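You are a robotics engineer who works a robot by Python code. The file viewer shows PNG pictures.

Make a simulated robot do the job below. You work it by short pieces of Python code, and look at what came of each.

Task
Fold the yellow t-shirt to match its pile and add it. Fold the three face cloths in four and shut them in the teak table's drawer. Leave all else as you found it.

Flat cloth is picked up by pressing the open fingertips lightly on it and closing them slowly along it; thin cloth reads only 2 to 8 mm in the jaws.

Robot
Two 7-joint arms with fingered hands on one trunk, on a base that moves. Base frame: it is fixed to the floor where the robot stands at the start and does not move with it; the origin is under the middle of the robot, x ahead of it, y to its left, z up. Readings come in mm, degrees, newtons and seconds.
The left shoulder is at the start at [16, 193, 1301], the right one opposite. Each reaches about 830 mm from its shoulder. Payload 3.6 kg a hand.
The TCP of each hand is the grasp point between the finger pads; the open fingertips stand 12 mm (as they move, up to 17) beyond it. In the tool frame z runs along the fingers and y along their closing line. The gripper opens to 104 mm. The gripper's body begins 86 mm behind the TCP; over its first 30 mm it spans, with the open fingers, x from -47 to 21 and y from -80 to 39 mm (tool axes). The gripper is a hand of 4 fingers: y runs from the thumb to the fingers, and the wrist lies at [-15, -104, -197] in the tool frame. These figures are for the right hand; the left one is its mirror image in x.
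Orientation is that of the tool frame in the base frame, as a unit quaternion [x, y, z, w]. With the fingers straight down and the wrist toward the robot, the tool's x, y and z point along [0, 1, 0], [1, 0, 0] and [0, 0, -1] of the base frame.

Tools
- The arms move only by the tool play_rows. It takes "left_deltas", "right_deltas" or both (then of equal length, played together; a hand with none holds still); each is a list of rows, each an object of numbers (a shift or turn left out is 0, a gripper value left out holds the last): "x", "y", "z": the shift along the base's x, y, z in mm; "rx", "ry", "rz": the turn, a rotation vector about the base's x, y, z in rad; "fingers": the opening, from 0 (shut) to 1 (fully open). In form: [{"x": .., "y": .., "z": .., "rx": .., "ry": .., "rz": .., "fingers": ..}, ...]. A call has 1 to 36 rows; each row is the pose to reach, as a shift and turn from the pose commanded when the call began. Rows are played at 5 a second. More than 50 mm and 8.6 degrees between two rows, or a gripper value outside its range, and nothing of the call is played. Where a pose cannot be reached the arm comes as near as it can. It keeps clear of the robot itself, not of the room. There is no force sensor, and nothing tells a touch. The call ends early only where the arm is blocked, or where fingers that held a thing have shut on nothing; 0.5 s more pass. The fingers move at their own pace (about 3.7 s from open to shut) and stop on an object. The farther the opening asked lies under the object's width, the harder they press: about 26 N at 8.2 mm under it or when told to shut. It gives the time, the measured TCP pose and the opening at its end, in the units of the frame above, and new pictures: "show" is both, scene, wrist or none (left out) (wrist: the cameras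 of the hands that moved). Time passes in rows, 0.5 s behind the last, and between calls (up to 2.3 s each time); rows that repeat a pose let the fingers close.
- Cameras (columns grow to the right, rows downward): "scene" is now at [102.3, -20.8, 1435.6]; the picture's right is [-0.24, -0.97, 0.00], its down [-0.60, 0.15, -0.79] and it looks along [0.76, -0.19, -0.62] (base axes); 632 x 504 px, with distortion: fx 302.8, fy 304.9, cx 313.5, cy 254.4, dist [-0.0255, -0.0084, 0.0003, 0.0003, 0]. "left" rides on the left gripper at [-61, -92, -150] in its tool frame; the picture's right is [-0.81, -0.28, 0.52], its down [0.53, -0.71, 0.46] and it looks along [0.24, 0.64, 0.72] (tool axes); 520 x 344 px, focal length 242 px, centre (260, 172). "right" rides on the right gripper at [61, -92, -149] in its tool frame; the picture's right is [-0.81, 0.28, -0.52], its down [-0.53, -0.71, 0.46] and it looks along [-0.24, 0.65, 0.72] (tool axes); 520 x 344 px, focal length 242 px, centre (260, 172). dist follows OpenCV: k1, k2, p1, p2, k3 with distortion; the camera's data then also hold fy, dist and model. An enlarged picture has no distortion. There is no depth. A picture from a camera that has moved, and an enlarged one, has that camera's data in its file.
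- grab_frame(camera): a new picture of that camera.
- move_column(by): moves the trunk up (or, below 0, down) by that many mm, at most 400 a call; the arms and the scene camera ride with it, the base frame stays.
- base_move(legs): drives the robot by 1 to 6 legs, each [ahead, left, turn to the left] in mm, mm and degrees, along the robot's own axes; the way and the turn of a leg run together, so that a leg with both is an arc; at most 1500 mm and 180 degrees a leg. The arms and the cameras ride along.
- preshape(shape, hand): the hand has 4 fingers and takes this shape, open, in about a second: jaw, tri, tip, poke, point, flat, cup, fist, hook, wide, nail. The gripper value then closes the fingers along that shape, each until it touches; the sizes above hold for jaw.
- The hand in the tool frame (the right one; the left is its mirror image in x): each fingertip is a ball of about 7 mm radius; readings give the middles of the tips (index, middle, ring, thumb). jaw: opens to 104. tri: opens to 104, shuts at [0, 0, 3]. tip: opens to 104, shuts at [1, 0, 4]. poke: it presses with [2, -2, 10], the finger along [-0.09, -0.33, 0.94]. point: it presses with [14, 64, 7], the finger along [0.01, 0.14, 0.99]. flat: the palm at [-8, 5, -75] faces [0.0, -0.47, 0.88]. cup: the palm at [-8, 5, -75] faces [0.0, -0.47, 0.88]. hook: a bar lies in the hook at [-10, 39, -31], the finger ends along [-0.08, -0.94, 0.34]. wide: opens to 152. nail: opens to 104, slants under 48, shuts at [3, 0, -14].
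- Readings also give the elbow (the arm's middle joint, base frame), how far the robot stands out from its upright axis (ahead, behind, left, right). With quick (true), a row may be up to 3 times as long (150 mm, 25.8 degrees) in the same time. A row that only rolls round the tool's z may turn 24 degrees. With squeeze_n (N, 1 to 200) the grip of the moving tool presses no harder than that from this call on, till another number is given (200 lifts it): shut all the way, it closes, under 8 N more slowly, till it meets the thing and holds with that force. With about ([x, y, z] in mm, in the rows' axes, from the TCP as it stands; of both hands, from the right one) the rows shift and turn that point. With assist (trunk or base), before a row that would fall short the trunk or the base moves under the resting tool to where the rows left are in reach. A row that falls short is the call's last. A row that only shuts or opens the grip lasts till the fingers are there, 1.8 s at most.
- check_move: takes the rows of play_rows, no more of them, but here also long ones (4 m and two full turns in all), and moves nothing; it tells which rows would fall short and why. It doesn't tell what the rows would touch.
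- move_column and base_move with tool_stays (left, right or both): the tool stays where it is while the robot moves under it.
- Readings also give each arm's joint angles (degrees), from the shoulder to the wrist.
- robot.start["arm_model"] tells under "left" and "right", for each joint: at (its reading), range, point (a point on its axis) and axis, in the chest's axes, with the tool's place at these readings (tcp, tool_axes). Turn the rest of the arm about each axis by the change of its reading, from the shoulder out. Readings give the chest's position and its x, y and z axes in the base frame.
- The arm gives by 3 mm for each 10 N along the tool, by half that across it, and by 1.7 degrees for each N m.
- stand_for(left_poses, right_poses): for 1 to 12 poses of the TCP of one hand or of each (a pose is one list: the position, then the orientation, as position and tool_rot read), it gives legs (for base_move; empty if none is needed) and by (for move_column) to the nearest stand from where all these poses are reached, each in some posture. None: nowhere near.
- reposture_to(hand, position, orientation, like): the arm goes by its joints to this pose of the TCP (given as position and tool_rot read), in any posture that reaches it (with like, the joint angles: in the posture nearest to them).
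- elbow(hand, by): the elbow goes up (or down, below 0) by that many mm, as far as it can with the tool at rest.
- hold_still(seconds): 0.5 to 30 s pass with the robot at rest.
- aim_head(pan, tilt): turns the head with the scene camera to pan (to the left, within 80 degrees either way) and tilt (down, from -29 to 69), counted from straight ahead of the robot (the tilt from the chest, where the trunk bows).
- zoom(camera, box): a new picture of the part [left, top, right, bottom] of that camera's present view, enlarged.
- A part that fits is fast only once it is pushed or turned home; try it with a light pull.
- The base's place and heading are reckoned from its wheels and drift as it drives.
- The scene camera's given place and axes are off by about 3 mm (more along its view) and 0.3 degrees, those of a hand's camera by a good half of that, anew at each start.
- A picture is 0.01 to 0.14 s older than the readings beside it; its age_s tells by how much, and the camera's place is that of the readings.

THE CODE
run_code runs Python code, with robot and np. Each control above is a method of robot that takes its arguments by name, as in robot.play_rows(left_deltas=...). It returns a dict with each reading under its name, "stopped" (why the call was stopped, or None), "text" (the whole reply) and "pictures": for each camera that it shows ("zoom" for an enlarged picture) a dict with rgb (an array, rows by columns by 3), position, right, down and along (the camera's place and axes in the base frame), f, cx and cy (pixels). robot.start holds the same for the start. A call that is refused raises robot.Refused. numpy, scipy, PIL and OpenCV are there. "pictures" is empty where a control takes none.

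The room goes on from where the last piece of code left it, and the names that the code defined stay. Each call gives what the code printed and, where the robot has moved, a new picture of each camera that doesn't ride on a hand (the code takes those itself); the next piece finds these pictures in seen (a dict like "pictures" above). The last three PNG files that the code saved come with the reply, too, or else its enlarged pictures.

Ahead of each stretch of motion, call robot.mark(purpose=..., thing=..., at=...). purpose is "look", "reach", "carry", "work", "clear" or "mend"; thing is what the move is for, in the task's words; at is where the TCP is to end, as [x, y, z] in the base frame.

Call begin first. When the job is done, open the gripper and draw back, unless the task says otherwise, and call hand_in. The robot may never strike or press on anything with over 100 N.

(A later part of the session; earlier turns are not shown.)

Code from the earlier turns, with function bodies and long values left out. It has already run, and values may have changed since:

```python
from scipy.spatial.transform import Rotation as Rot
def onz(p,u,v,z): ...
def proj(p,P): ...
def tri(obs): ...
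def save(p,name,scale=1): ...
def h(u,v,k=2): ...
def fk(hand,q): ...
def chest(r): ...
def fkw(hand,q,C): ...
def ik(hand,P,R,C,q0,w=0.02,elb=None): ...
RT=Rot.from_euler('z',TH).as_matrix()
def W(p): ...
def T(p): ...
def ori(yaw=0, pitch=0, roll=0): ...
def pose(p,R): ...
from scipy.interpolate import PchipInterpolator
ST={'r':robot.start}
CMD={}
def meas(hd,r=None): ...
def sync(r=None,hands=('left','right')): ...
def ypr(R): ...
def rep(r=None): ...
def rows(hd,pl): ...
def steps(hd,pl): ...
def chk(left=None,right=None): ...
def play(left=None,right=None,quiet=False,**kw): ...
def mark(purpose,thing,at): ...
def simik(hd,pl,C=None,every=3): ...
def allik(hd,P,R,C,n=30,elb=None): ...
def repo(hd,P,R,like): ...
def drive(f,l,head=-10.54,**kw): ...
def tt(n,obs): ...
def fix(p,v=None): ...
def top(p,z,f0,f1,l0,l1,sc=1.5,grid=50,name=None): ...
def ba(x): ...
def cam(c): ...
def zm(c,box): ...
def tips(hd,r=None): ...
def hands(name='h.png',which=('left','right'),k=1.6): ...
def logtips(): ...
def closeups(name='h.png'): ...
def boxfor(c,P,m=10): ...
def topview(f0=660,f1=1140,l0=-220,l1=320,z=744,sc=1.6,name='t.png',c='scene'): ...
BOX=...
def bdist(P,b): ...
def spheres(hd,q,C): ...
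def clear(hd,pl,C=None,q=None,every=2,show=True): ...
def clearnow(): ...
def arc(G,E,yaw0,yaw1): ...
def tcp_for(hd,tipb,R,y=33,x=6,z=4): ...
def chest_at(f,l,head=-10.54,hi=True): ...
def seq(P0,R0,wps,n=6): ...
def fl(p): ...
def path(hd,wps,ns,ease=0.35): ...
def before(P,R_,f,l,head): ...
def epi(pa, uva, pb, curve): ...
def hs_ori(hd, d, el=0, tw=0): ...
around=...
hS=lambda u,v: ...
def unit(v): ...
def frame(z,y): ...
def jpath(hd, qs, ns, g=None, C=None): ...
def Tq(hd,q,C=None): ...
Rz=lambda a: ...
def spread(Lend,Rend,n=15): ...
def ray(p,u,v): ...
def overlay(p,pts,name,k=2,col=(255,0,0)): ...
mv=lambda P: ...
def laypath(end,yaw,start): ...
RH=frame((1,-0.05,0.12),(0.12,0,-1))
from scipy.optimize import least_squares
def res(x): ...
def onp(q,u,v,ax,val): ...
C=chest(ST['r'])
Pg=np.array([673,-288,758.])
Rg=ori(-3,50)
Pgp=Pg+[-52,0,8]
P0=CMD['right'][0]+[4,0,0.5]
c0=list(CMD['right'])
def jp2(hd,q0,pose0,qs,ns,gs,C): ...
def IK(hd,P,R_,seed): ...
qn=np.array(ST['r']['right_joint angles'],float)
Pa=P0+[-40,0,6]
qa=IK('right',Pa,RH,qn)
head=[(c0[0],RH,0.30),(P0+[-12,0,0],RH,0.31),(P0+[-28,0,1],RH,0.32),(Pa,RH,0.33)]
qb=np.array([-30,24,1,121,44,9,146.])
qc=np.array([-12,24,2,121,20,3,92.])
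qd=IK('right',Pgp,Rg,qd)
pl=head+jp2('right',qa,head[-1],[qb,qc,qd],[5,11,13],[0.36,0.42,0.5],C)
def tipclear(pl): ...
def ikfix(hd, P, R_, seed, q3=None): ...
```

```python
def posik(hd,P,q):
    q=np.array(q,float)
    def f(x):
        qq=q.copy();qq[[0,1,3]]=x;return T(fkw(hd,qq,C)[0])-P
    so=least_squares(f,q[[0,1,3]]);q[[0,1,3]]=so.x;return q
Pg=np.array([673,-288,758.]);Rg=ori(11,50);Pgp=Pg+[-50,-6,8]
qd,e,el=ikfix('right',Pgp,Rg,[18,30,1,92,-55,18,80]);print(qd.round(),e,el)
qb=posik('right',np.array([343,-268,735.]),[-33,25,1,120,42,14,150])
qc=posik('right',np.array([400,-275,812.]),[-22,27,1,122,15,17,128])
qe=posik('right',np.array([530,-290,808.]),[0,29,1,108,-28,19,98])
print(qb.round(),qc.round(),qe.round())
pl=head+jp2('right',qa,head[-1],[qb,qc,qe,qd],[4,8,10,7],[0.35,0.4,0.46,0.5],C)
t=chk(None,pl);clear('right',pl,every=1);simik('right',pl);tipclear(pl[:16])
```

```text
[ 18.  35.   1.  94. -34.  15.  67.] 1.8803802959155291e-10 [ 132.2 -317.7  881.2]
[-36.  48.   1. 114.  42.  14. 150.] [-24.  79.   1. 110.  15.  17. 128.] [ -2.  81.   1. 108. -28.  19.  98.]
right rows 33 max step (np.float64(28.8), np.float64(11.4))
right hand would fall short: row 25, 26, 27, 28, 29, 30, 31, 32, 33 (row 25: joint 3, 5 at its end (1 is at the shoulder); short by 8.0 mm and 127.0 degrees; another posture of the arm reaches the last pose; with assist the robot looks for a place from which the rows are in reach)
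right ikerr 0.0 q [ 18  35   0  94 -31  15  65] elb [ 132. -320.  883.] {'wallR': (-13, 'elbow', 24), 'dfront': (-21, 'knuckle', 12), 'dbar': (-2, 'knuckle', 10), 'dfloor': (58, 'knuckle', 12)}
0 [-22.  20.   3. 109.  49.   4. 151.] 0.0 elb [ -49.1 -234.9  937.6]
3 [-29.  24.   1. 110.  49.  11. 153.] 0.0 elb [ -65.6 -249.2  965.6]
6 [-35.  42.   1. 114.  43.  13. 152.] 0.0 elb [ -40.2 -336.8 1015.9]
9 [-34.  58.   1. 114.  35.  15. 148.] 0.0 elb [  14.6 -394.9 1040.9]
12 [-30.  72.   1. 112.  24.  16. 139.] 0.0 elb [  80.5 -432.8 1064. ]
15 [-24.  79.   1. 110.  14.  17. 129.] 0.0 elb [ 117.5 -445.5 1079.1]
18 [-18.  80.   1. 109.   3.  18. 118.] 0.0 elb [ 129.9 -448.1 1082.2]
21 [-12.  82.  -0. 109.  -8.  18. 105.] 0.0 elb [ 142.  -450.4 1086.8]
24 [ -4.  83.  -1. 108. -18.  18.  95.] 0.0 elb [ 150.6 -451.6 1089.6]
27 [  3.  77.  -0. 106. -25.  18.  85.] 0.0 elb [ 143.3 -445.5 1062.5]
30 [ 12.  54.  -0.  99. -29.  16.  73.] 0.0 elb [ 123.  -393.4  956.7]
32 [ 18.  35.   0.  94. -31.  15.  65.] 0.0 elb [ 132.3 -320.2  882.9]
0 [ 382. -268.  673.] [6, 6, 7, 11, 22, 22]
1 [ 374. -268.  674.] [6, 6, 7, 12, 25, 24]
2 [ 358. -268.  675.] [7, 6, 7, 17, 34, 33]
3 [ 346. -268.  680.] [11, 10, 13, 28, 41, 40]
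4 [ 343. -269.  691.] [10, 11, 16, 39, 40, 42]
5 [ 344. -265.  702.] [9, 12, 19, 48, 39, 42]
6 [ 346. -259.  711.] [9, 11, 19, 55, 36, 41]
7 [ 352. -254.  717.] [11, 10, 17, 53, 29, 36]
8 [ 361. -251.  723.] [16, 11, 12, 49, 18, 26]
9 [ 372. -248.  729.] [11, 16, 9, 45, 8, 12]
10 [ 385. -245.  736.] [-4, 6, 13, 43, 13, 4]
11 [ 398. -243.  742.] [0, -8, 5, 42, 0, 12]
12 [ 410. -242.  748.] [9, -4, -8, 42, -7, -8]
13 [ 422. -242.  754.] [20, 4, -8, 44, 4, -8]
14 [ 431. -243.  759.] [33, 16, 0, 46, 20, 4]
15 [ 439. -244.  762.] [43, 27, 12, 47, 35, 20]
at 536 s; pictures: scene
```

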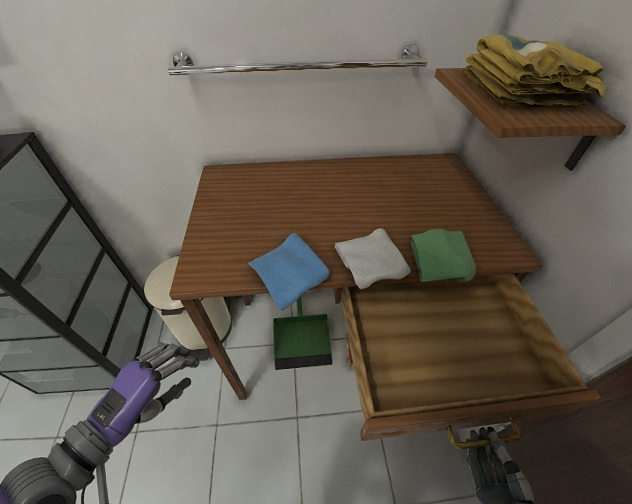

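```python
def posik(hd,P,q,el):
    q=np.array(q,float)
    def f(x):
        qq=q.copy();qq[:4]=x;p_,_,pts=fkw(hd,qq,C);return np.r_[T(p_)-P,0.3*(T(pts[3])[1]-el)]
    so=least_squares(f,q[:4]);q[:4]=so.x;return q
qb=posik('right',np.array([342,-268,738.]),[-33,25,1,120,42,14,150],-245)
qc=posik('right',np.array([400,-275,815.]),[-22,27,1,122,15,17,128],-255)
qe=posik('right',np.array([530,-290,808.]),[0,29,1,108,-28,19,98],-275)
qd,e,el=ikfix('right',Pgp,Rg,[18,30,8,92,-55,18,80]);print(qd.round(),e,el)
print(qb.round(),qc.round(),qe.round())
pl=head+jp2('right',qa,head[-1],[qb,qc,qe,qd],[4,8,10,7],[0.35,0.4,0.46,0.5],C)
t=chk(None,pl);clear('right',pl,every=1);simik('right',pl);tipclear(pl[:18])
```

```text
[ 18.  27.   8.  94. -57.  21.  84.] 2.2737367544323206e-13 [ 133.5 -287.3  862.7]
[-35.  23.   6. 118.  42.  14. 150.] [-30.  23.  16. 120.  15.  17. 128.] [ -1.  26.  16. 108. -28.  19.  98.]
right rows 33 max step (np.float64(16.8), np.float64(8.2))
right hand would fall short: row 33 (row 33: joint 5, 7 at its end (1 is at the shoulder); short by 4.0 mm and 79.0 degrees; another posture of the arm reaches the last pose; with assist the robot looks for a place from which the rows are in reach)
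right ikerr 0.0 q [ 18  35   0  94 -31  15  64] elb [ 132. -321.  883.] {'dfront': (34, 'wrist', 32), 'dbar': (19, 'knuckle', 0), 'dfloor': (68, 'knuckle', 0)}
0 [-22.  20.   3. 109.  49.   4. 151.] 0.0 elb [ -49.1 -234.9  937.6]
3 [-29.  24.   1. 110.  49.  11. 153.] 0.0 elb [ -65.6 -249.2  965.6]
6 [-35.  23.   4. 117.  46.  14. 150.] 0.0 elb [ -82.7 -247.3  990.9]
9 [-35.  24.   8. 119.  40.  16. 143.] 0.0 elb [ -82.1 -251.5  992.9]
12 [-33.  24.  13. 120.  32.  17. 133.] 0.0 elb [ -75.7 -257.7  986.6]
15 [-30.  25.  15. 120.  22.  18. 122.] 0.0 elb [ -66.4 -263.4  976.4]
18 [-24.  26.  15. 119.  12.  18. 110.] 0.0 elb [ -47.4 -270.1  955.7]
21 [-15.  28.  15. 114.   2.  18.  99.] 0.0 elb [ -13.7 -279.3  927. ]
24 [ -6.  29.  14. 109.  -8.  18.  87.] 0.0 elb [  26.4 -290.2  903.8]
27 [  3.  31.  12. 104. -17.  17.  77.] 0.0 elb [  64.1 -301.5  890.8]
30 [ 12.  34.   6.  98. -25.  16.  69.] 0.0 elb [ 104.3 -312.7  883.9]
32 [ 18.  35.   0.  94. -31.  15.  64.] 0.0 elb [ 132.3 -320.6  883.2]
0 [ 382. -268.  673.] [6, 6, 7, 11, 22, 22]
1 [ 374. -268.  674.] [6, 6, 7, 12, 25, 24]
2 [ 358. -268.  675.] [7, 6, 7, 17, 34, 33]
3 [ 346. -268.  680.] [11, 10, 13, 28, 41, 40]
4 [ 341. -267.  695.] [13, 11, 14, 44, 39, 38]
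5 [ 339. -266.  711.] [17, 15, 18, 59, 40, 39]
6 [ 339. -266.  726.] [25, 23, 24, 69, 39, 39]
7 [ 342. -268.  738.] [34, 31, 30, 73, 38, 37]
8 [ 348. -272.  749.] [40, 39, 36, 76, 37, 35]
9 [ 355. -276.  761.] [37, 35, 37, 80, 39, 36]
10 [ 363. -280.  774.] [39, 34, 33, 85, 47, 40]
11 [ 372. -282.  785.] [47, 39, 33, 91, 42, 40]
12 [ 380. -284.  796.] [57, 46, 37, 97, 43, 36]
13 [ 387. -283.  805.] [68, 55, 42, 101, 47, 37]
14 [ 394. -280.  811.] [77, 63, 48, 104, 54, 41]
15 [ 400. -275.  815.] [83, 68, 53, 104, 60, 45]
16 [ 407. -269.  817.] [88, 72, 56, 102, 65, 49]
17 [ 416. -265.  817.] [91, 75, 58, 99, 71, 55]
at 536 s; pictures: scene
```

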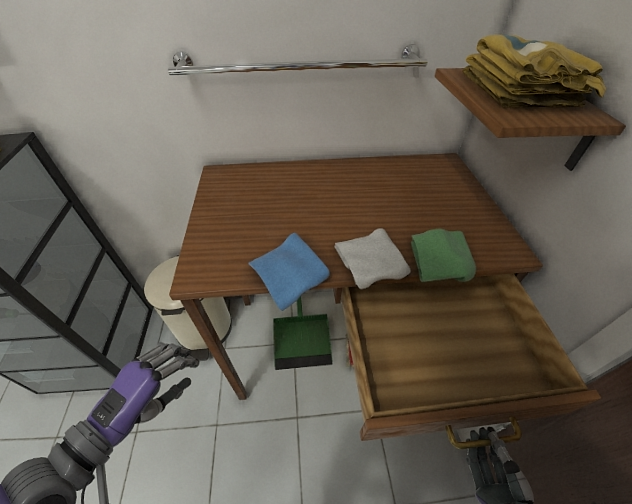

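```python
if 'rows0' not in globals(): rows0=rows
def rows(hd,pl):
    o=rows0(hd,pl);prev=np.zeros(3)
    for r_ in o:
        v=np.array([r_.get('rx',0),r_.get('ry',0),r_.get('rz',0)]);n=np.linalg.norm(v)
        if n>1.5:
            v2=v*(1-2*np.pi/n)
            if np.linalg.norm(v2-prev)<np.linalg.norm(v-prev): v=v2;r_.update(rx=float(v[0]),ry=float(v[1]),rz=float(v[2]))
        prev=v
    return o
print([np.round([x['rx'],x['ry'],x['rz']],2).tolist() for x in rows('right',pl)[-3:]])
print([np.round([x['rx'],x['ry'],x['rz']],2).tolist() for x in rows0('right',pl)[-3:]])
t=chk(None,pl)
```

```text
[[-2.89, 0.31, 0.82], [-2.98, 0.33, 0.86], [-3.07, 0.34, 0.91]]
[[-2.89, 0.31, 0.82], [-2.98, 0.33, 0.86], [2.92, -0.33, -0.87]]
right rows 33 max step (np.float64(16.8), np.float64(8.2))
every row is in reach
at 536 s; pictures: scene
```

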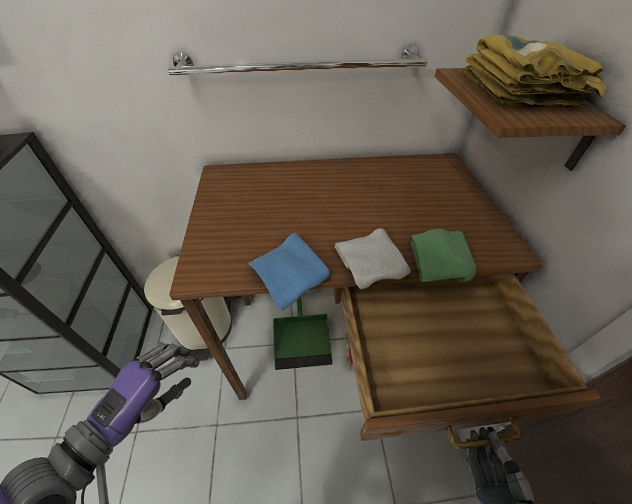

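```python
mark('clear',"teak table's drawer handle",Pa)
r=play(None,pl[:4])
if not r['stopped'] and r['right_gripper_width']>25:
    mark('reach','green face cloth',Pg)
    r=play(None,pl[4:])
p=cam('right');save(p,'r.png',2)
zg=around('scene',[670,-280,750],110);overlay(zg,{'Pg':Pg},'g.png',1.5)
zgl=around('left',[660,-280,755],70);overlay(zgl,{'Pg':Pg},'gl.png',2)
print(tips('right'))
```

```text
t 538.4 stopped None base [111.3  53.3] -15.2 chest [ 171.3   50.3 1148. ] out [420.0, 270.0, 550.0, 400.0]
  left [507.1 237.6 750.3] err [-0.2  0.2 -0.7] ypr [-30.5  45.9  -5. ] w 22.4 elb [ 181.6  522.  1002. ] q [  2  66 -29 114  61  32 -17]
  right [ 345.8 -268.1  679. ] err [ 0.3  0.3 -0.7] ypr [  -0.4  -83.3 -177.9] w 35.0 elb [ -65.3 -250.2  964.9] q [-28  24   1 110  49  11 152]
t 545.3 stopped None base [111.3  53.3] -15.2 chest [ 171.2   50.3 1148.2] out [580.0, 270.0, 550.0, 460.0]
  left [507.1 237.6 750.3] err [-0.2  0.2 -0.7] ypr [-30.3  45.9  -5.1] w 22.4 elb [ 181.6  522.  1002. ] q [  2  66 -29 114  61  32 -17]
  right [ 624.4 -293.2  765.8] err [ 1.4  0.8 -0.2] ypr [10.8 50.2  0.1] w 50.9 elb [ 133.2 -322.1  884. ] q [ 18  36  -1  93 -27  14  61]
[[ 647.4 -282.2  789. ]
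 [ 649.6 -298.6  788.4]
 [ 650.3 -315.7  790.9]
 [ 605.8 -296.9  737.8]]
at 545 s; pictures: scene, r.png, g.png, gl.png
```

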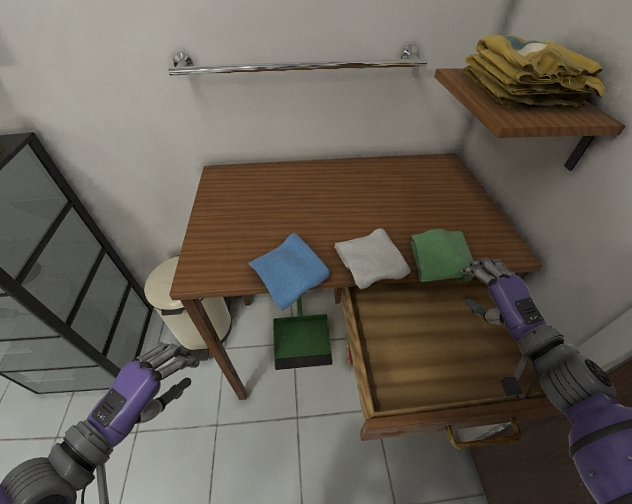

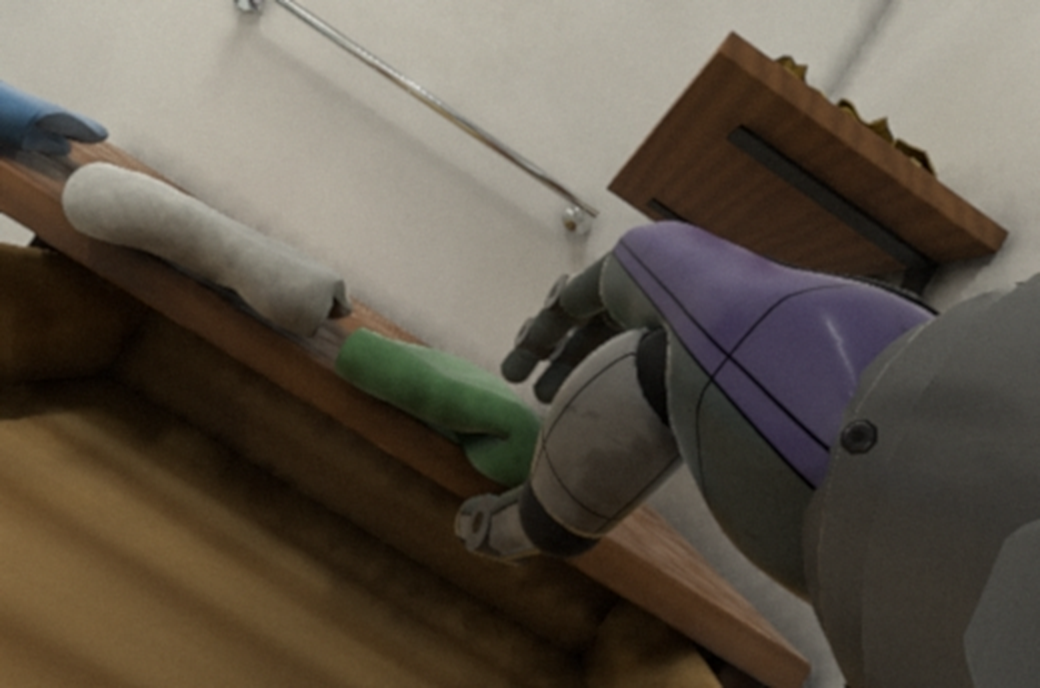

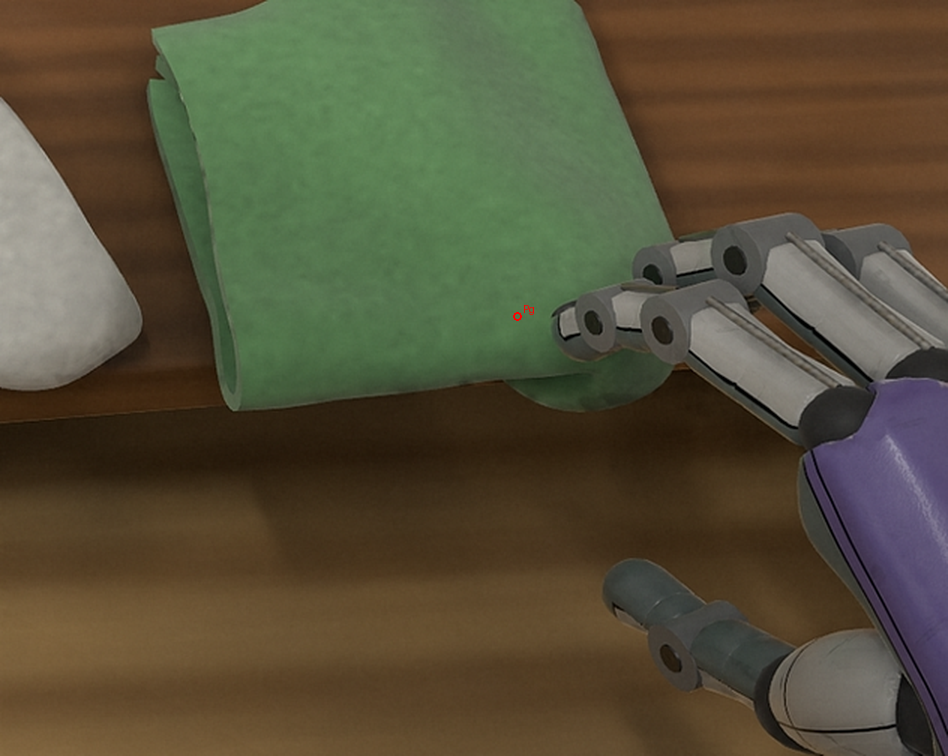

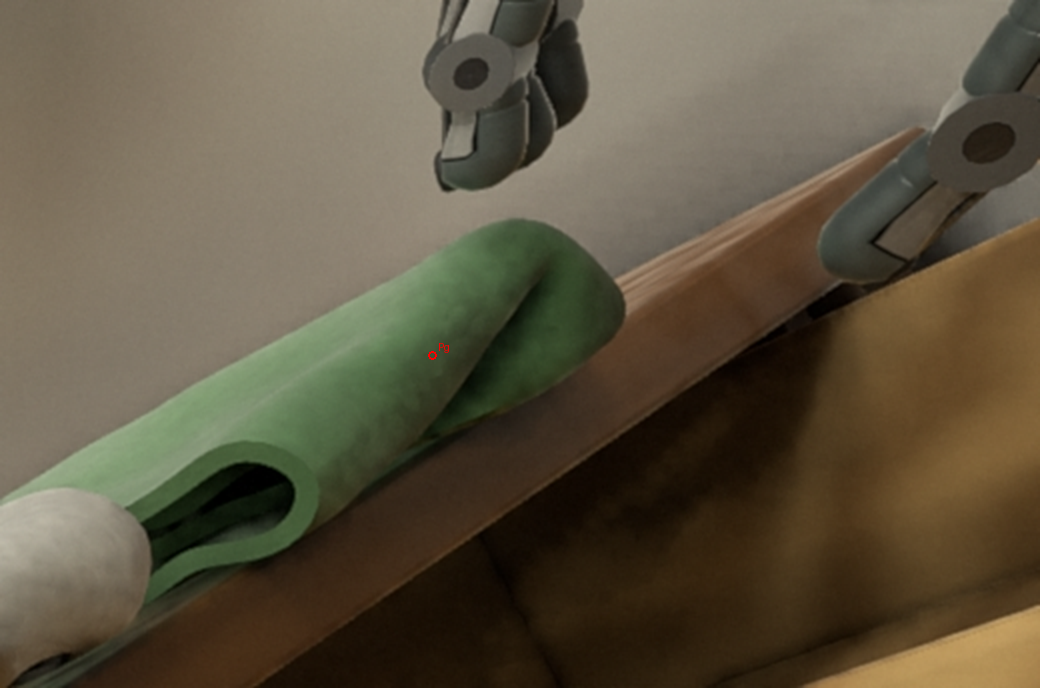

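```python
Pg=np.array([673,-283,757.])
mark('reach','green face cloth',Pg)
pl=path('right',[([652,-287,760],Rg,0.48),(Pg,Rg,0.42)],[2,3])+[(Pg,Rg,0.0)]
r=play(None,pl)
p=cam('right');save(p,'r.png',2)
zg=around('scene',[690,-280,750],110);save(zg,'g.png',1.5)
zgl=around('left',[670,-280,755],70);save(zgl,'gl.png',2)
print(tips('right'))
```

```text
t 548.9 stopped None base [111.3  53.3] -15.2 chest [ 170.9   50.5 1148.3] out [610.0, 270.0, 550.0, 450.0]
  left [506.9 237.6 750.3] err [-0.4  0.2 -0.7] ypr [-30.5  45.9  -5. ] w 22.4 elb [ 181.6  522.  1002. ] q [  2  66 -29 114  61  32 -17]
  right [ 674.1 -282.1  759. ] err [1.1 0.9 2. ] ypr [10.8 50.4  0.1] w 2.7 elb [ 182.5 -313.9  876. ] q [ 29  34  -7  85 -28  14  60]
[[ 682.9 -273.4  763.2]
 [ 684.9 -290.5  763.6]
 [ 682.  -309.1  762.2]
 [ 669.8 -281.2  747.7]]
at 549 s; pictures: scene, r.png, g.png, gl.png
```

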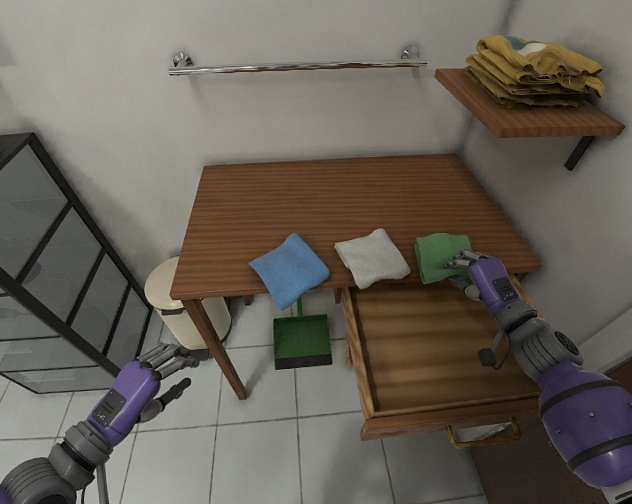

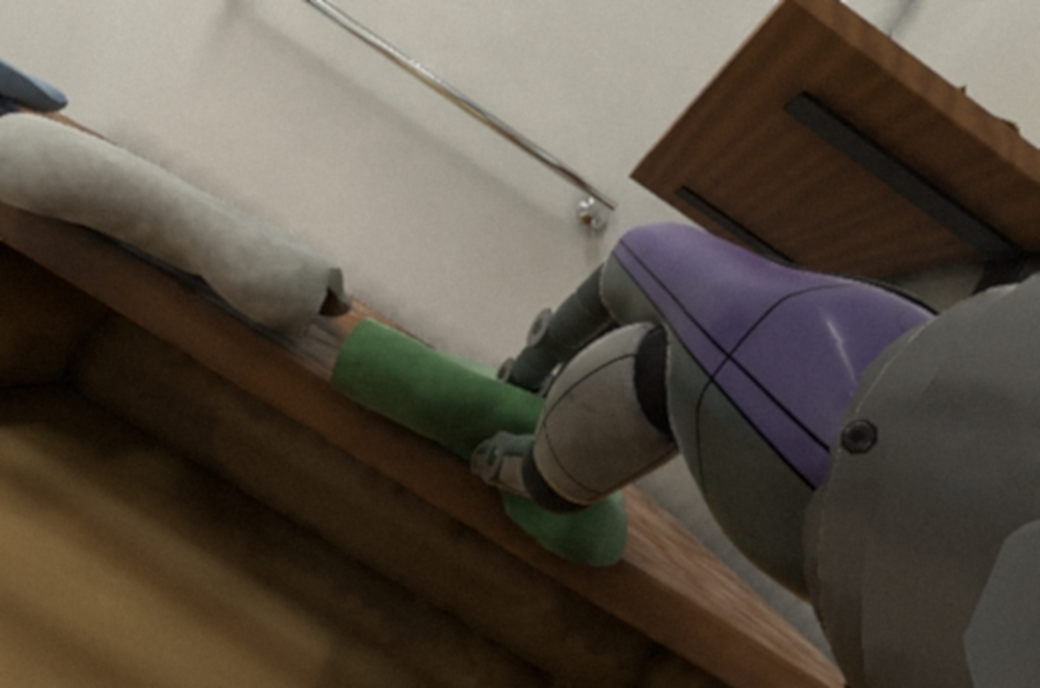

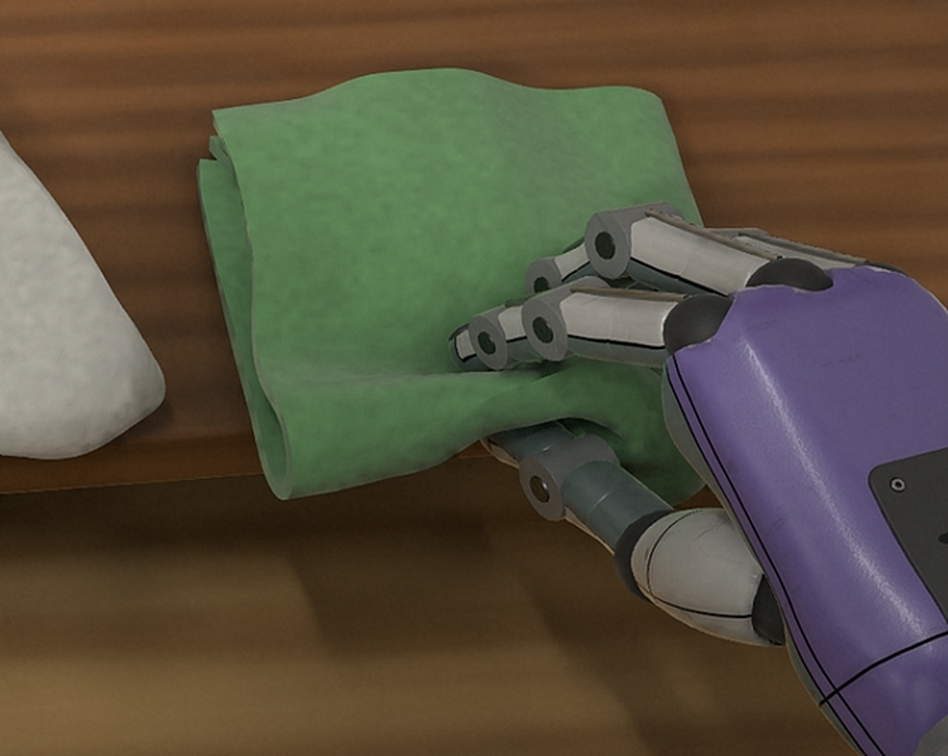

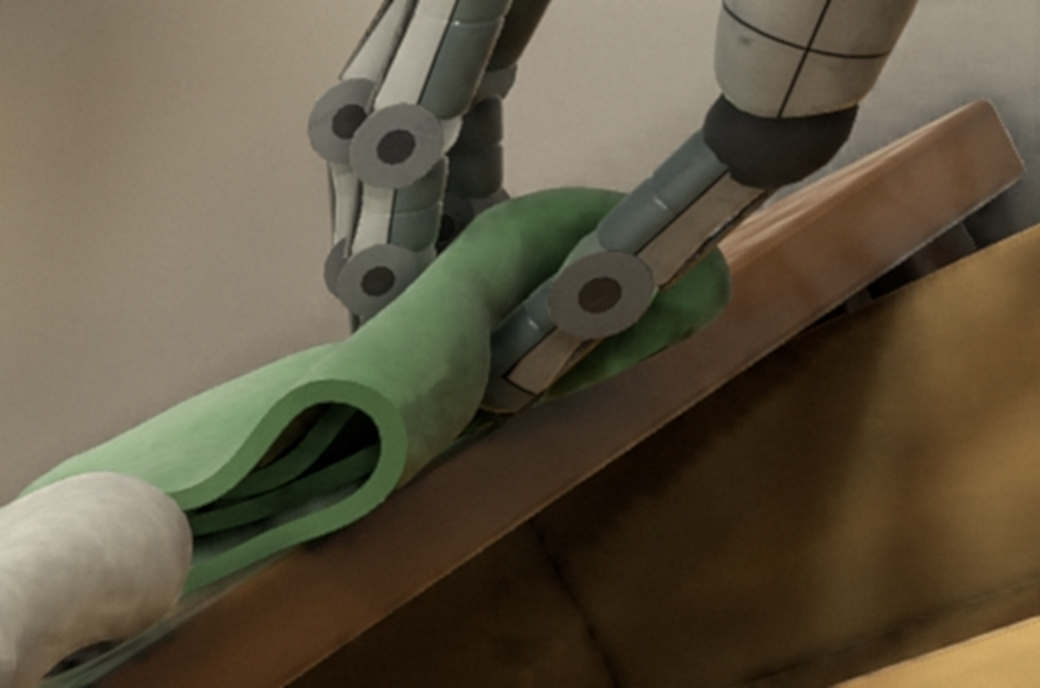

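```python
mark('carry','green face cloth',[555,-360,665])
pl=path('right',[([670,-310,765],ori(9,48),0),([655,-360,766],ori(7,44),0)],[3,5])
clear('right',pl)
r=play(None,pl)
zg=around('scene',[680,-350,740],130);save(zg,'g.png',1.5)
zgl=around('left',[670,-350,745],90);save(zgl,'gl.png',2)
q=topview(560,860,-480,-100,755,2.2,'t.png')
```

```text
right ikerr 0.0 q [ 27  46  -8  85 -24  10  68] elb [ 171. -366.  918.] {'wallR': (48, 'wrist', 7), 'table': (52, 'knuckle', 0), 'dfront': (34, 'wrist', 0), 'dR': (63, 'wrist', 6)}
t 551.0 stopped None base [111.3  53.3] -15.2 chest [ 171.2   50.4 1148.2] out [600.0, 270.0, 550.0, 510.0]
  left [507.  237.5 750.3] err [-0.3  0.1 -0.7] ypr [-30.3  45.9  -5.1] w 22.4 elb [ 181.6  522.  1002. ] q [  2  66 -29 114  61  32 -17]
  right [ 655.8 -358.6  765.9] err [ 0.8  1.4 -0.1] ypr [ 7.  44.1  0.1] w 1.1 elb [ 171.8 -365.7  917. ] q [ 27  46  -8  85 -23  10  67]
at 551 s; pictures: scene, g.png, gl.png, t.png
```

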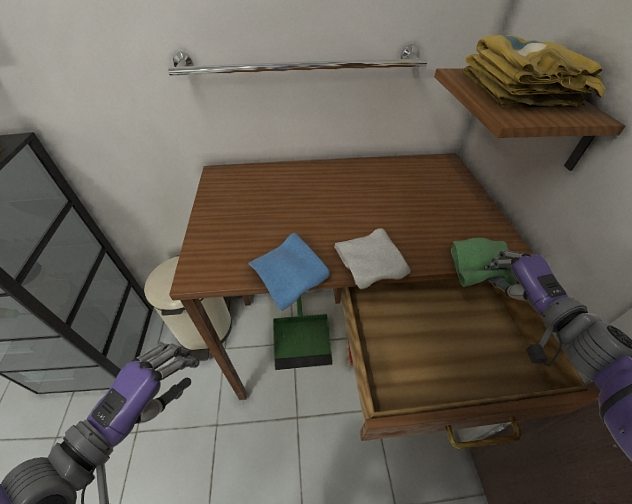

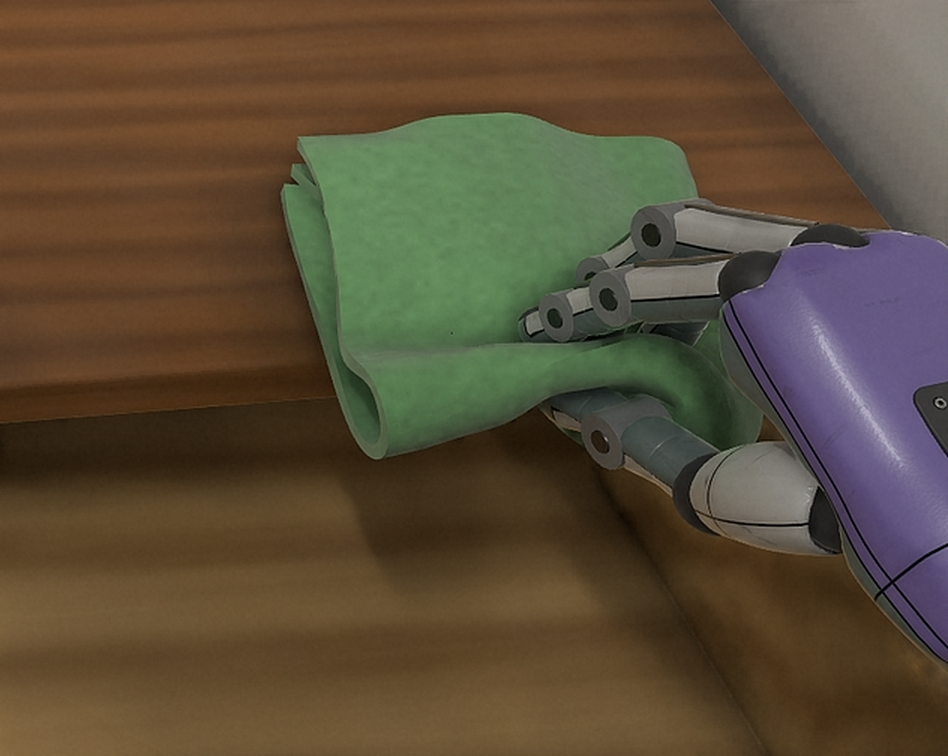

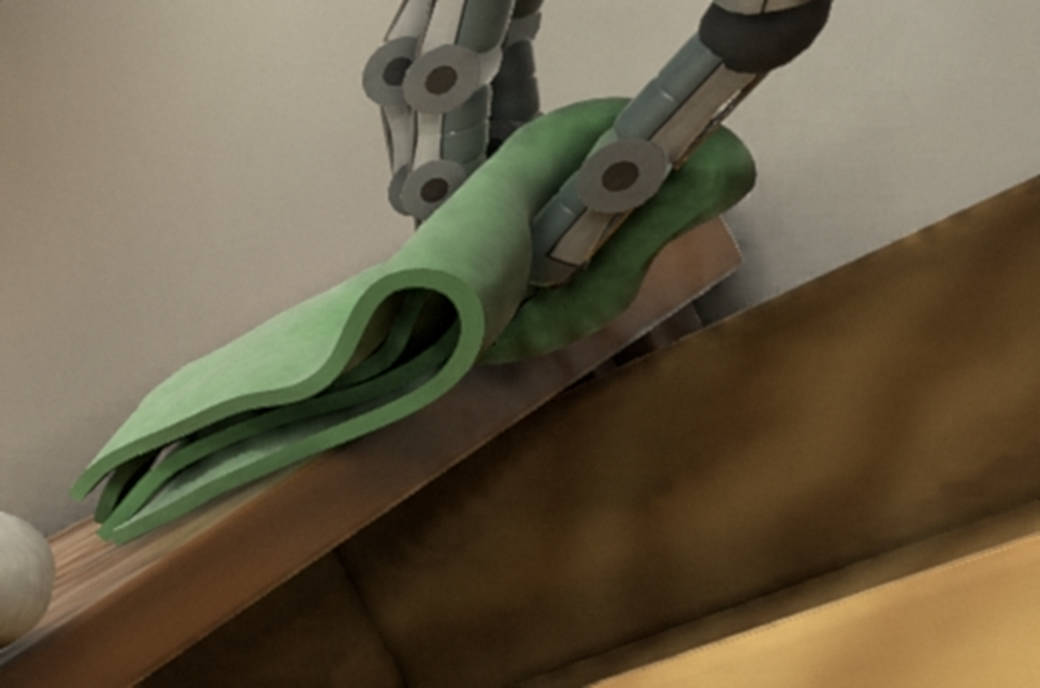

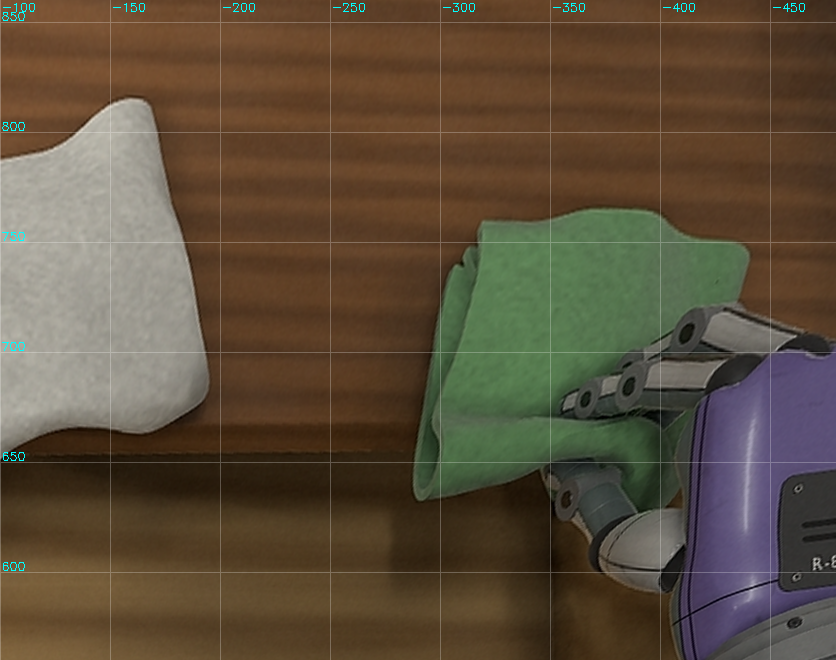

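```python
def handclear(hd,pl,names=('dfront','dL','dR','table','dfloor')):
    sg=1 if hd=='right' else -1;best={}
    for i,(p_,R_,g) in enumerate(pl):
        for n,v,r_ in [('cam',[61,-92,-149],20),('body1',[-13,-80,-116],0),('body2',[-13,-68,-86],0),('thumbbase',[5,-45,-62],16),('thumbmid',[0,-18-g*40,-28],10),('knuckle',[-11,34+g*25,-35],10),('bodyx',[-47,-40,-100],0),('wr',[-15,-104,-197],50),('fl',[-14,-72,-153],38)]:
            c=p_+R_@(np.array(v,float)*[sg,1,1])
            for k in names:
                d=bdist(c,BOX[k])-r_
                if k not in best or d<best[k][0]: best[k]=(round(float(d)),n,i)
    print(best)
BOX['table']=([679,-503,719],[1145,309,742])
E=np.array([552,-357,668.])
pl=path('right',[([633,-359,744],ori(9,36),0),([609,-358,709],ori(11,29),0),([584,-357,680],ori(11,27),0),(E,ori(11,27),0)],[3,3,3,4])
clear('right',pl);handclear('right',pl);t=chk(None,pl)
```

```text
right ikerr 0.0 q [ 15  55 -14  87 -21   9  70] elb [ 131. -390.  950.] {'wallR': (36, 'elbow', 4), 'table': (43, 'knuckle', 4), 'dfront': (13, 'flange', 12), 'dbar': (58, 'cam', 12), 'dR': (29, 'hand', 12), 'dfloor': (61, 'knuckle', 12)}
{'dfront': (17, 'fl', 12), 'dL': (243, 'cam', 10), 'dR': (32, 'bodyx', 12), 'table': (46, 'knuckle', 4), 'dfloor': (33, 'thumbmid', 12)}
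right rows 13 max step (np.float64(14.9), np.float64(2.7))
every row is in reach
at 551 s; pictures: scene
```

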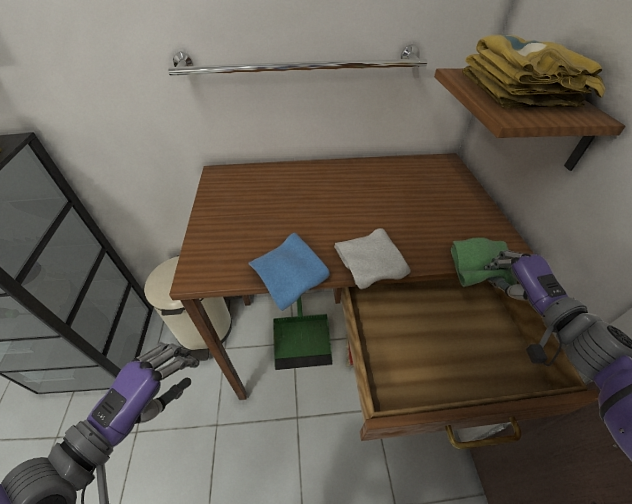

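```python
E=np.array([554,-357,668.])
pl=path('right',[([633,-358,744],ori(8,37),0),([609,-357,709],ori(10,30),0),([584,-357,680],ori(11,27),0),(E,ori(11,26),0)],[3,3,3,4])
mark('carry','green face cloth',E)
r=play(None,pl)
zg=around('scene',[600,-360,670],120);save(zg,'g.png',1.5)
p=cam('right');save(p,'r.png',2)
q=topview(420,720,-480,-40,655,2.2,'t.png')
```

```text
t 553.9 stopped None base [111.3  53.3] -15.2 chest [ 171.1   50.3 1148.3] out [510.0, 270.0, 550.0, 530.0]
  left [507.  237.5 750.3] err [-0.3  0.1 -0.7] ypr [-30.3  45.9  -5.1] w 22.4 elb [ 181.6  522.  1002. ] q [  2  66 -29 114  61  32 -17]
  right [ 555.2 -356.7  668.2] err [1.2 0.3 0.2] ypr [11.2 26.3 -0.1] w 0.8 elb [ 136.5 -394.7  954. ] q [ 17  56 -17  87 -20   8  70]
at 554 s; pictures: scene, g.png, r.png, t.png
```

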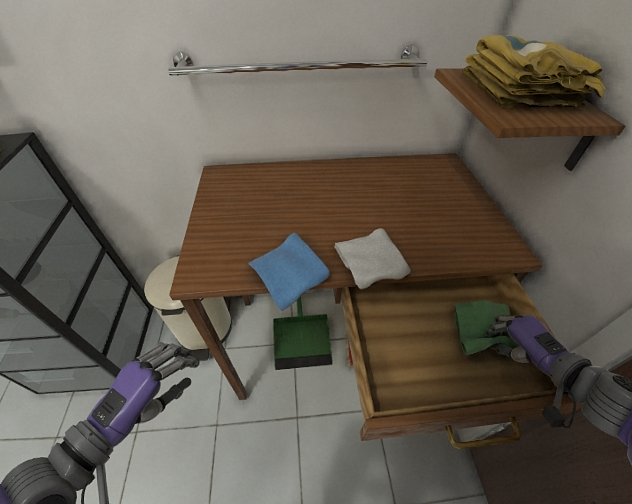

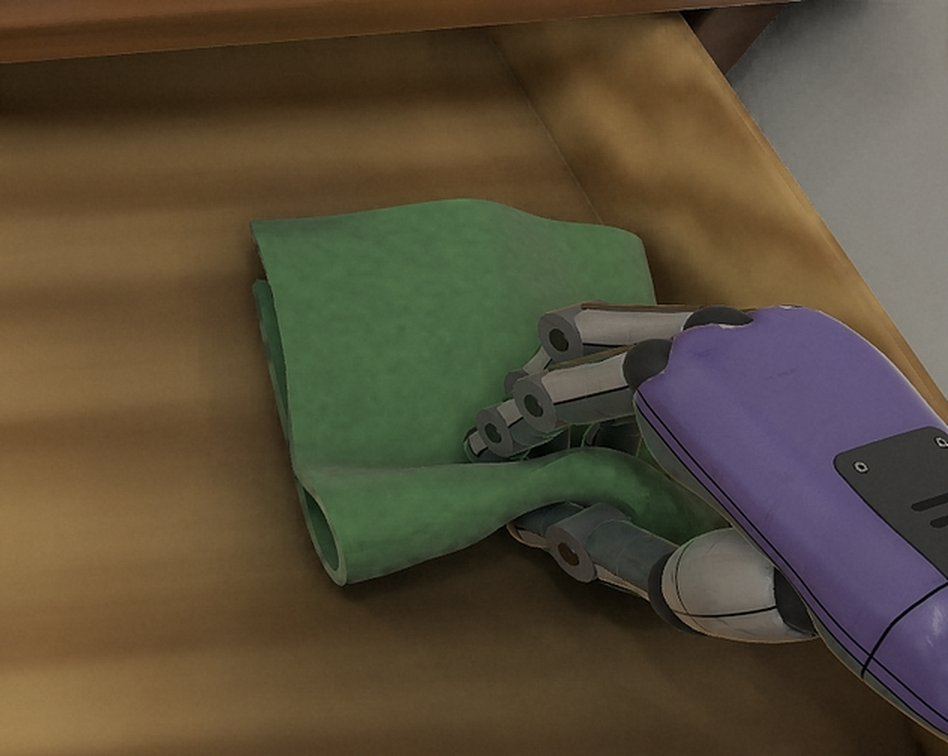

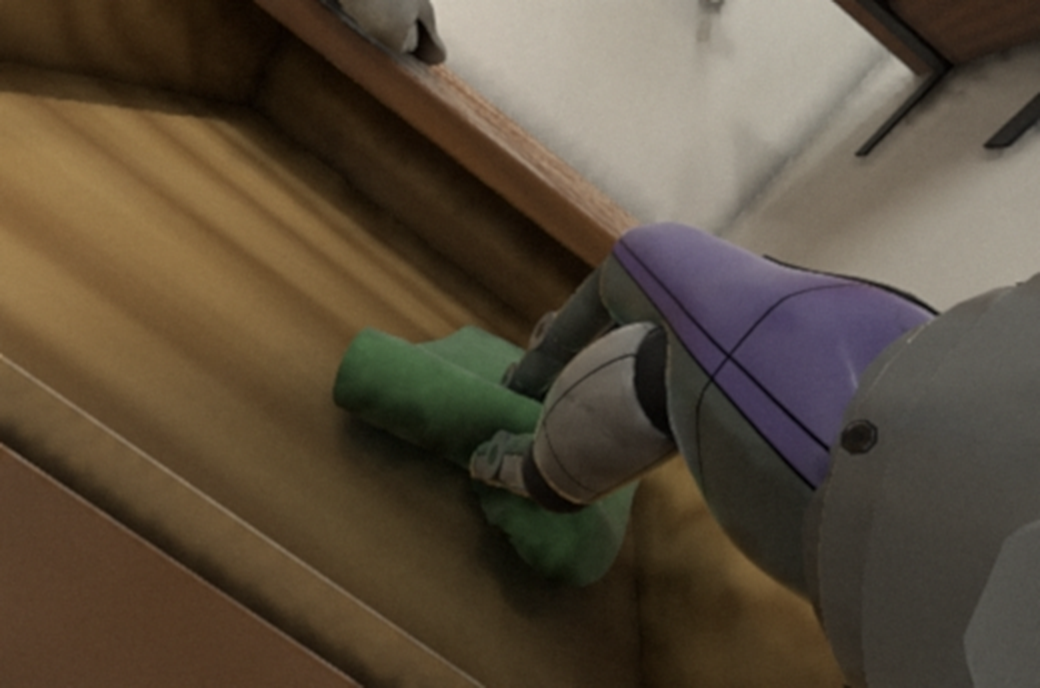

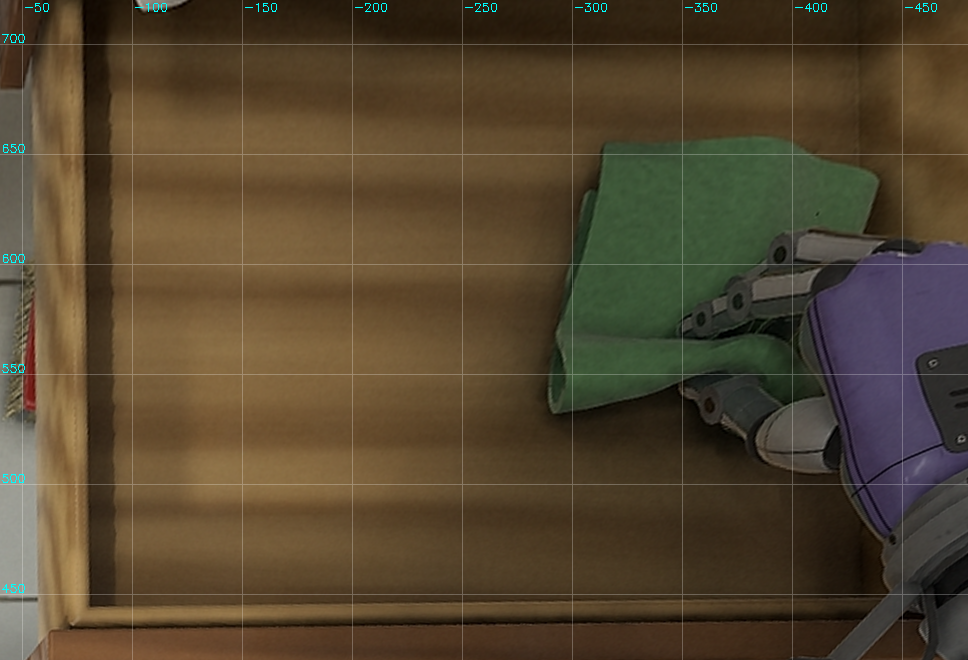

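```python
Pw=np.array([675,-130,757.]);Rw=ori(21,52);Pwp=Pw+[-50,-16,8]
pl1=[(E,ori(11,26),0.3)]+path('right',[(E+[-16,-2,7],ori(11,21),0.34),(E+[-20,0,45],ori(11,19),0.4)],[3,3])
pl1=[pl1[0]]+[(a,b,max(c,0.3)) for a,b,c in pl1[1:]]
handclear('right',pl1);clear('right',pl1,every=1)
c0=list(CMD['right']);CMD['right']=list(pl1[-1])
pl2=path('right',[([555,-310,760],ori(13,27),0.45),(Pwp,Rw,0.5)],[4,7]);CMD['right']=c0
handclear('right',pl2);clear('right',pl1+pl2,every=1);t=chk(None,pl1+pl2)
if 'every row' in t:
    mark('clear','green face cloth',pl1[-1][0]);r=play(None,pl1)
    zg=around('scene',[600,-360,670],120);save(zg,'g.png',1.5)
    p=cam('right');save(p,'r.png',2)
```

```text
{'dfront': (19, 'fl', 0), 'dL': (243, 'cam', 0), 'dR': (33, 'bodyx', 0), 'table': (91, 'knuckle', 0), 'dfloor': (28, 'thumbmid', 0)}
right ikerr 0.0 q [ 12  73 -21 101 -13  -3  78] elb [ 144. -437. 1035.] {'wallR': (2, 'elbow', 6), 'dfront': (16, 'flange', 0), 'dbar': (61, 'cam', 0), 'dR': (31, 'hand', 0), 'dfloor': (61, 'knuckle', 0)}
{'dfront': (37, 'wr', 10), 'dL': (88, 'cam', 10), 'dR': (77, 'thumbmid', 0), 'table': (85, 'knuckle', 10), 'dfloor': (86, 'thumbmid', 0)}
right ikerr 0.0 q [ 21  29 -14 100 -33  10  58] elb [ 146. -288.  862.] {'wallR': (2, 'elbow', 6), 'dfront': (16, 'flange', 0), 'dbar': (61, 'cam', 0), 'dR': (31, 'hand', 0), 'dfloor': (61, 'knuckle', 0)}
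right rows 18 max step (np.float64(29.8), np.float64(3.7))
every row is in reach
t 556.3 stopped None base [111.3  53.3] -15.2 chest [ 171.2   50.4 1148.3] out [510.0, 270.0, 550.0, 560.0]
  left [507.1 237.6 750.3] err [-0.2  0.2 -0.7] ypr [-30.5  45.9  -5. ] w 22.4 elb [ 181.6  522.  1002. ] q [  2  66 -29 114  61  32 -17]
  right [ 534.9 -356.4  712.6] err [ 0.9  0.6 -0.4] ypr [10.9 19.3 -0.1] w 41.8 elb [ 143.2 -436.2 1032. ] q [ 12  73 -20 101 -13  -3  77]
at 556 s; pictures: scene, g.png, r.png
```

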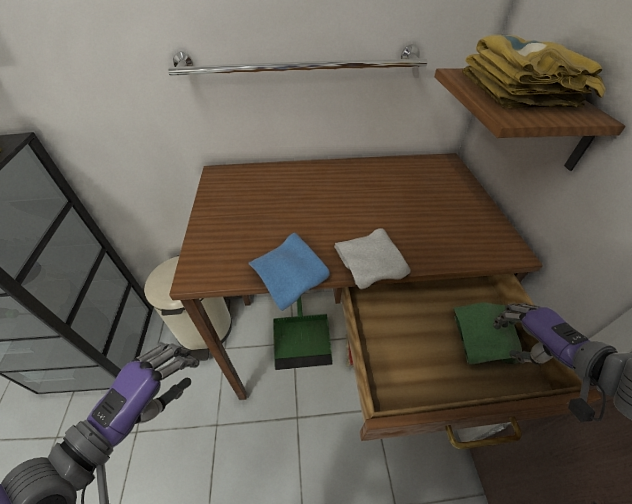

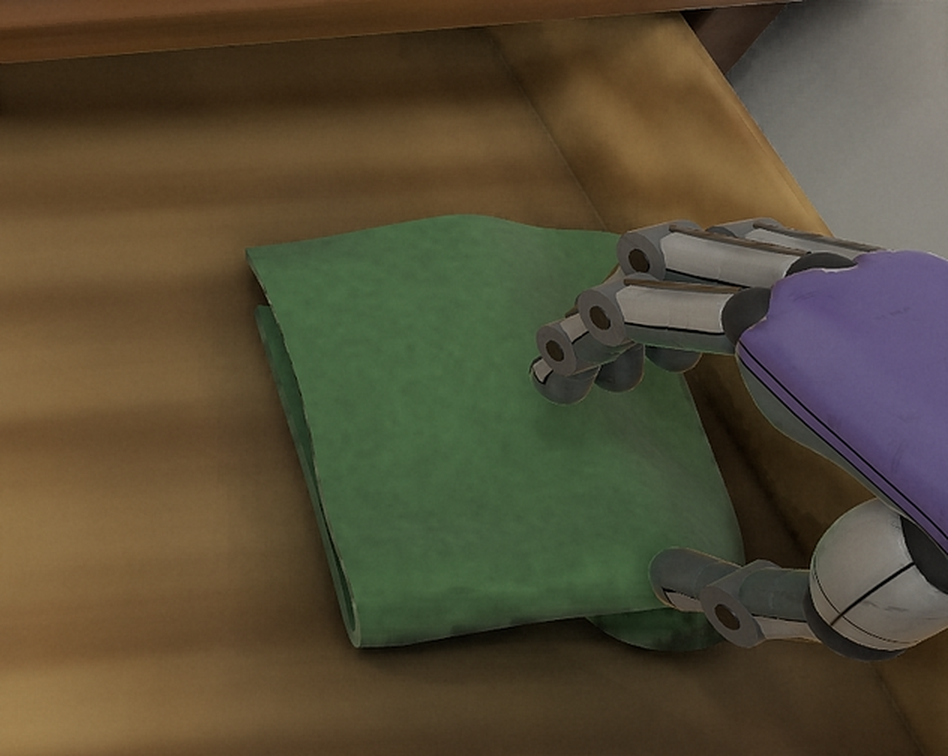

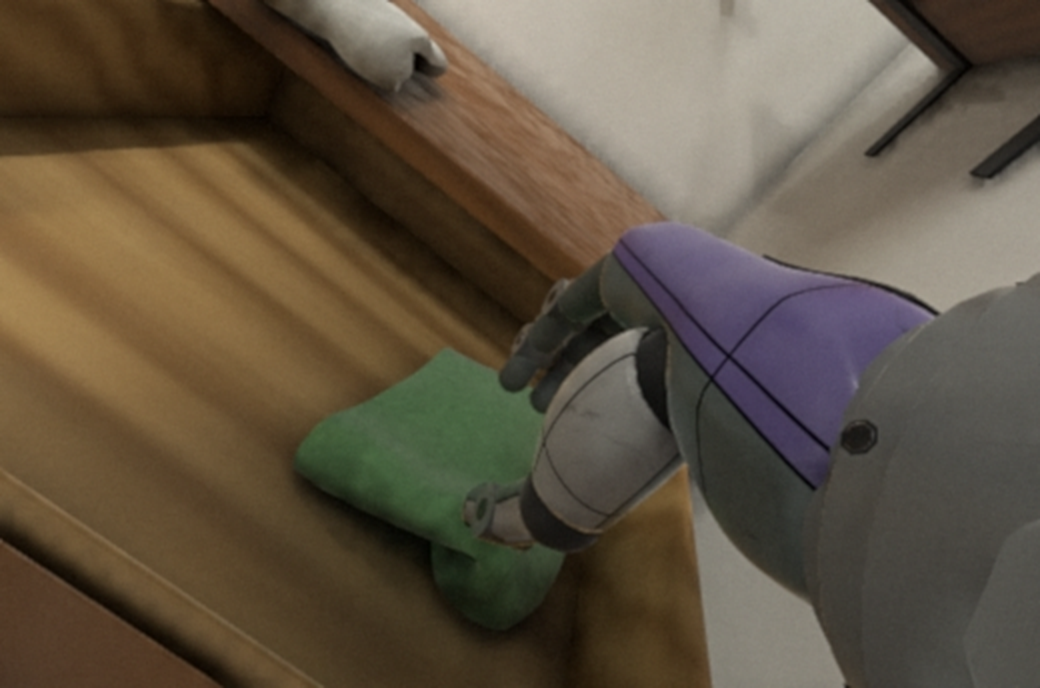

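```python
pl2=path('right',[([552,-300,735],ori(12,31),0.45),(Pwp,Rw,0.5)],[4,7],ease=0.2)
handclear('right',pl2);b,q=clear('right',pl2,every=1);simik('right',pl2,every=1);t=chk(None,pl2)
```

```text
{'dfront': (37, 'wr', 10), 'dL': (88, 'cam', 10), 'dR': (79, 'thumbmid', 0), 'table': (85, 'knuckle', 10), 'dfloor': (79, 'thumbmid', 0)}
right ikerr 0.0 q [ 21  29 -14 100 -32  10  58] elb [ 146. -288.  862.] {'wallR': (9, 'elbow', 0), 'dfront': (25, 'wrist', 10), 'dbar': (66, 'wrist', 10)}
0 [  9.  69. -15. 102. -15.  -3.  76.] 0.0 elb [ 133.3 -430.3 1019.6]
1 [  7.  66. -12. 104. -17.  -3.  74.] 0.0 elb [ 123.5 -422.  1004.4]
2 [  6.  62. -10. 105. -19.  -3.  73.] 0.0 elb [ 115.4 -412.2  988.5]
3 [  6.  58.  -8. 106. -21.  -3.  71.] 0.0 elb [ 109.3 -400.6  971.6]
4 [  8.  54.  -9. 107. -23.  -1.  70.] 0.0 elb [ 108.1 -389.1  955.5]
5 [ 10.  50. -10. 107. -24.  -0.  68.] 0.0 elb [ 110.4 -376.2  938.5]
6 [ 12.  46. -11. 106. -26.   1.  66.] 0.0 elb [ 115.5 -361.6  921.2]
7 [ 15.  42. -12. 106. -28.   2.  64.] 0.0 elb [ 122.5 -345.2  904.2]
8 [ 18.  38. -13. 104. -30.   4.  62.] 0.0 elb [ 130.5 -327.   888.1]
9 [ 20.  34. -14. 102. -31.   7.  60.] 0.0 elb [ 138.5 -307.6  873.8]
10 [ 21.  29. -14. 100. -32.  10.  58.] 0.0 elb [ 145.8 -288.2  861.9]
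right rows 11 max step (np.float64(27.5), np.float64(3.3))
every row is in reach
at 556 s; pictures: scene
```

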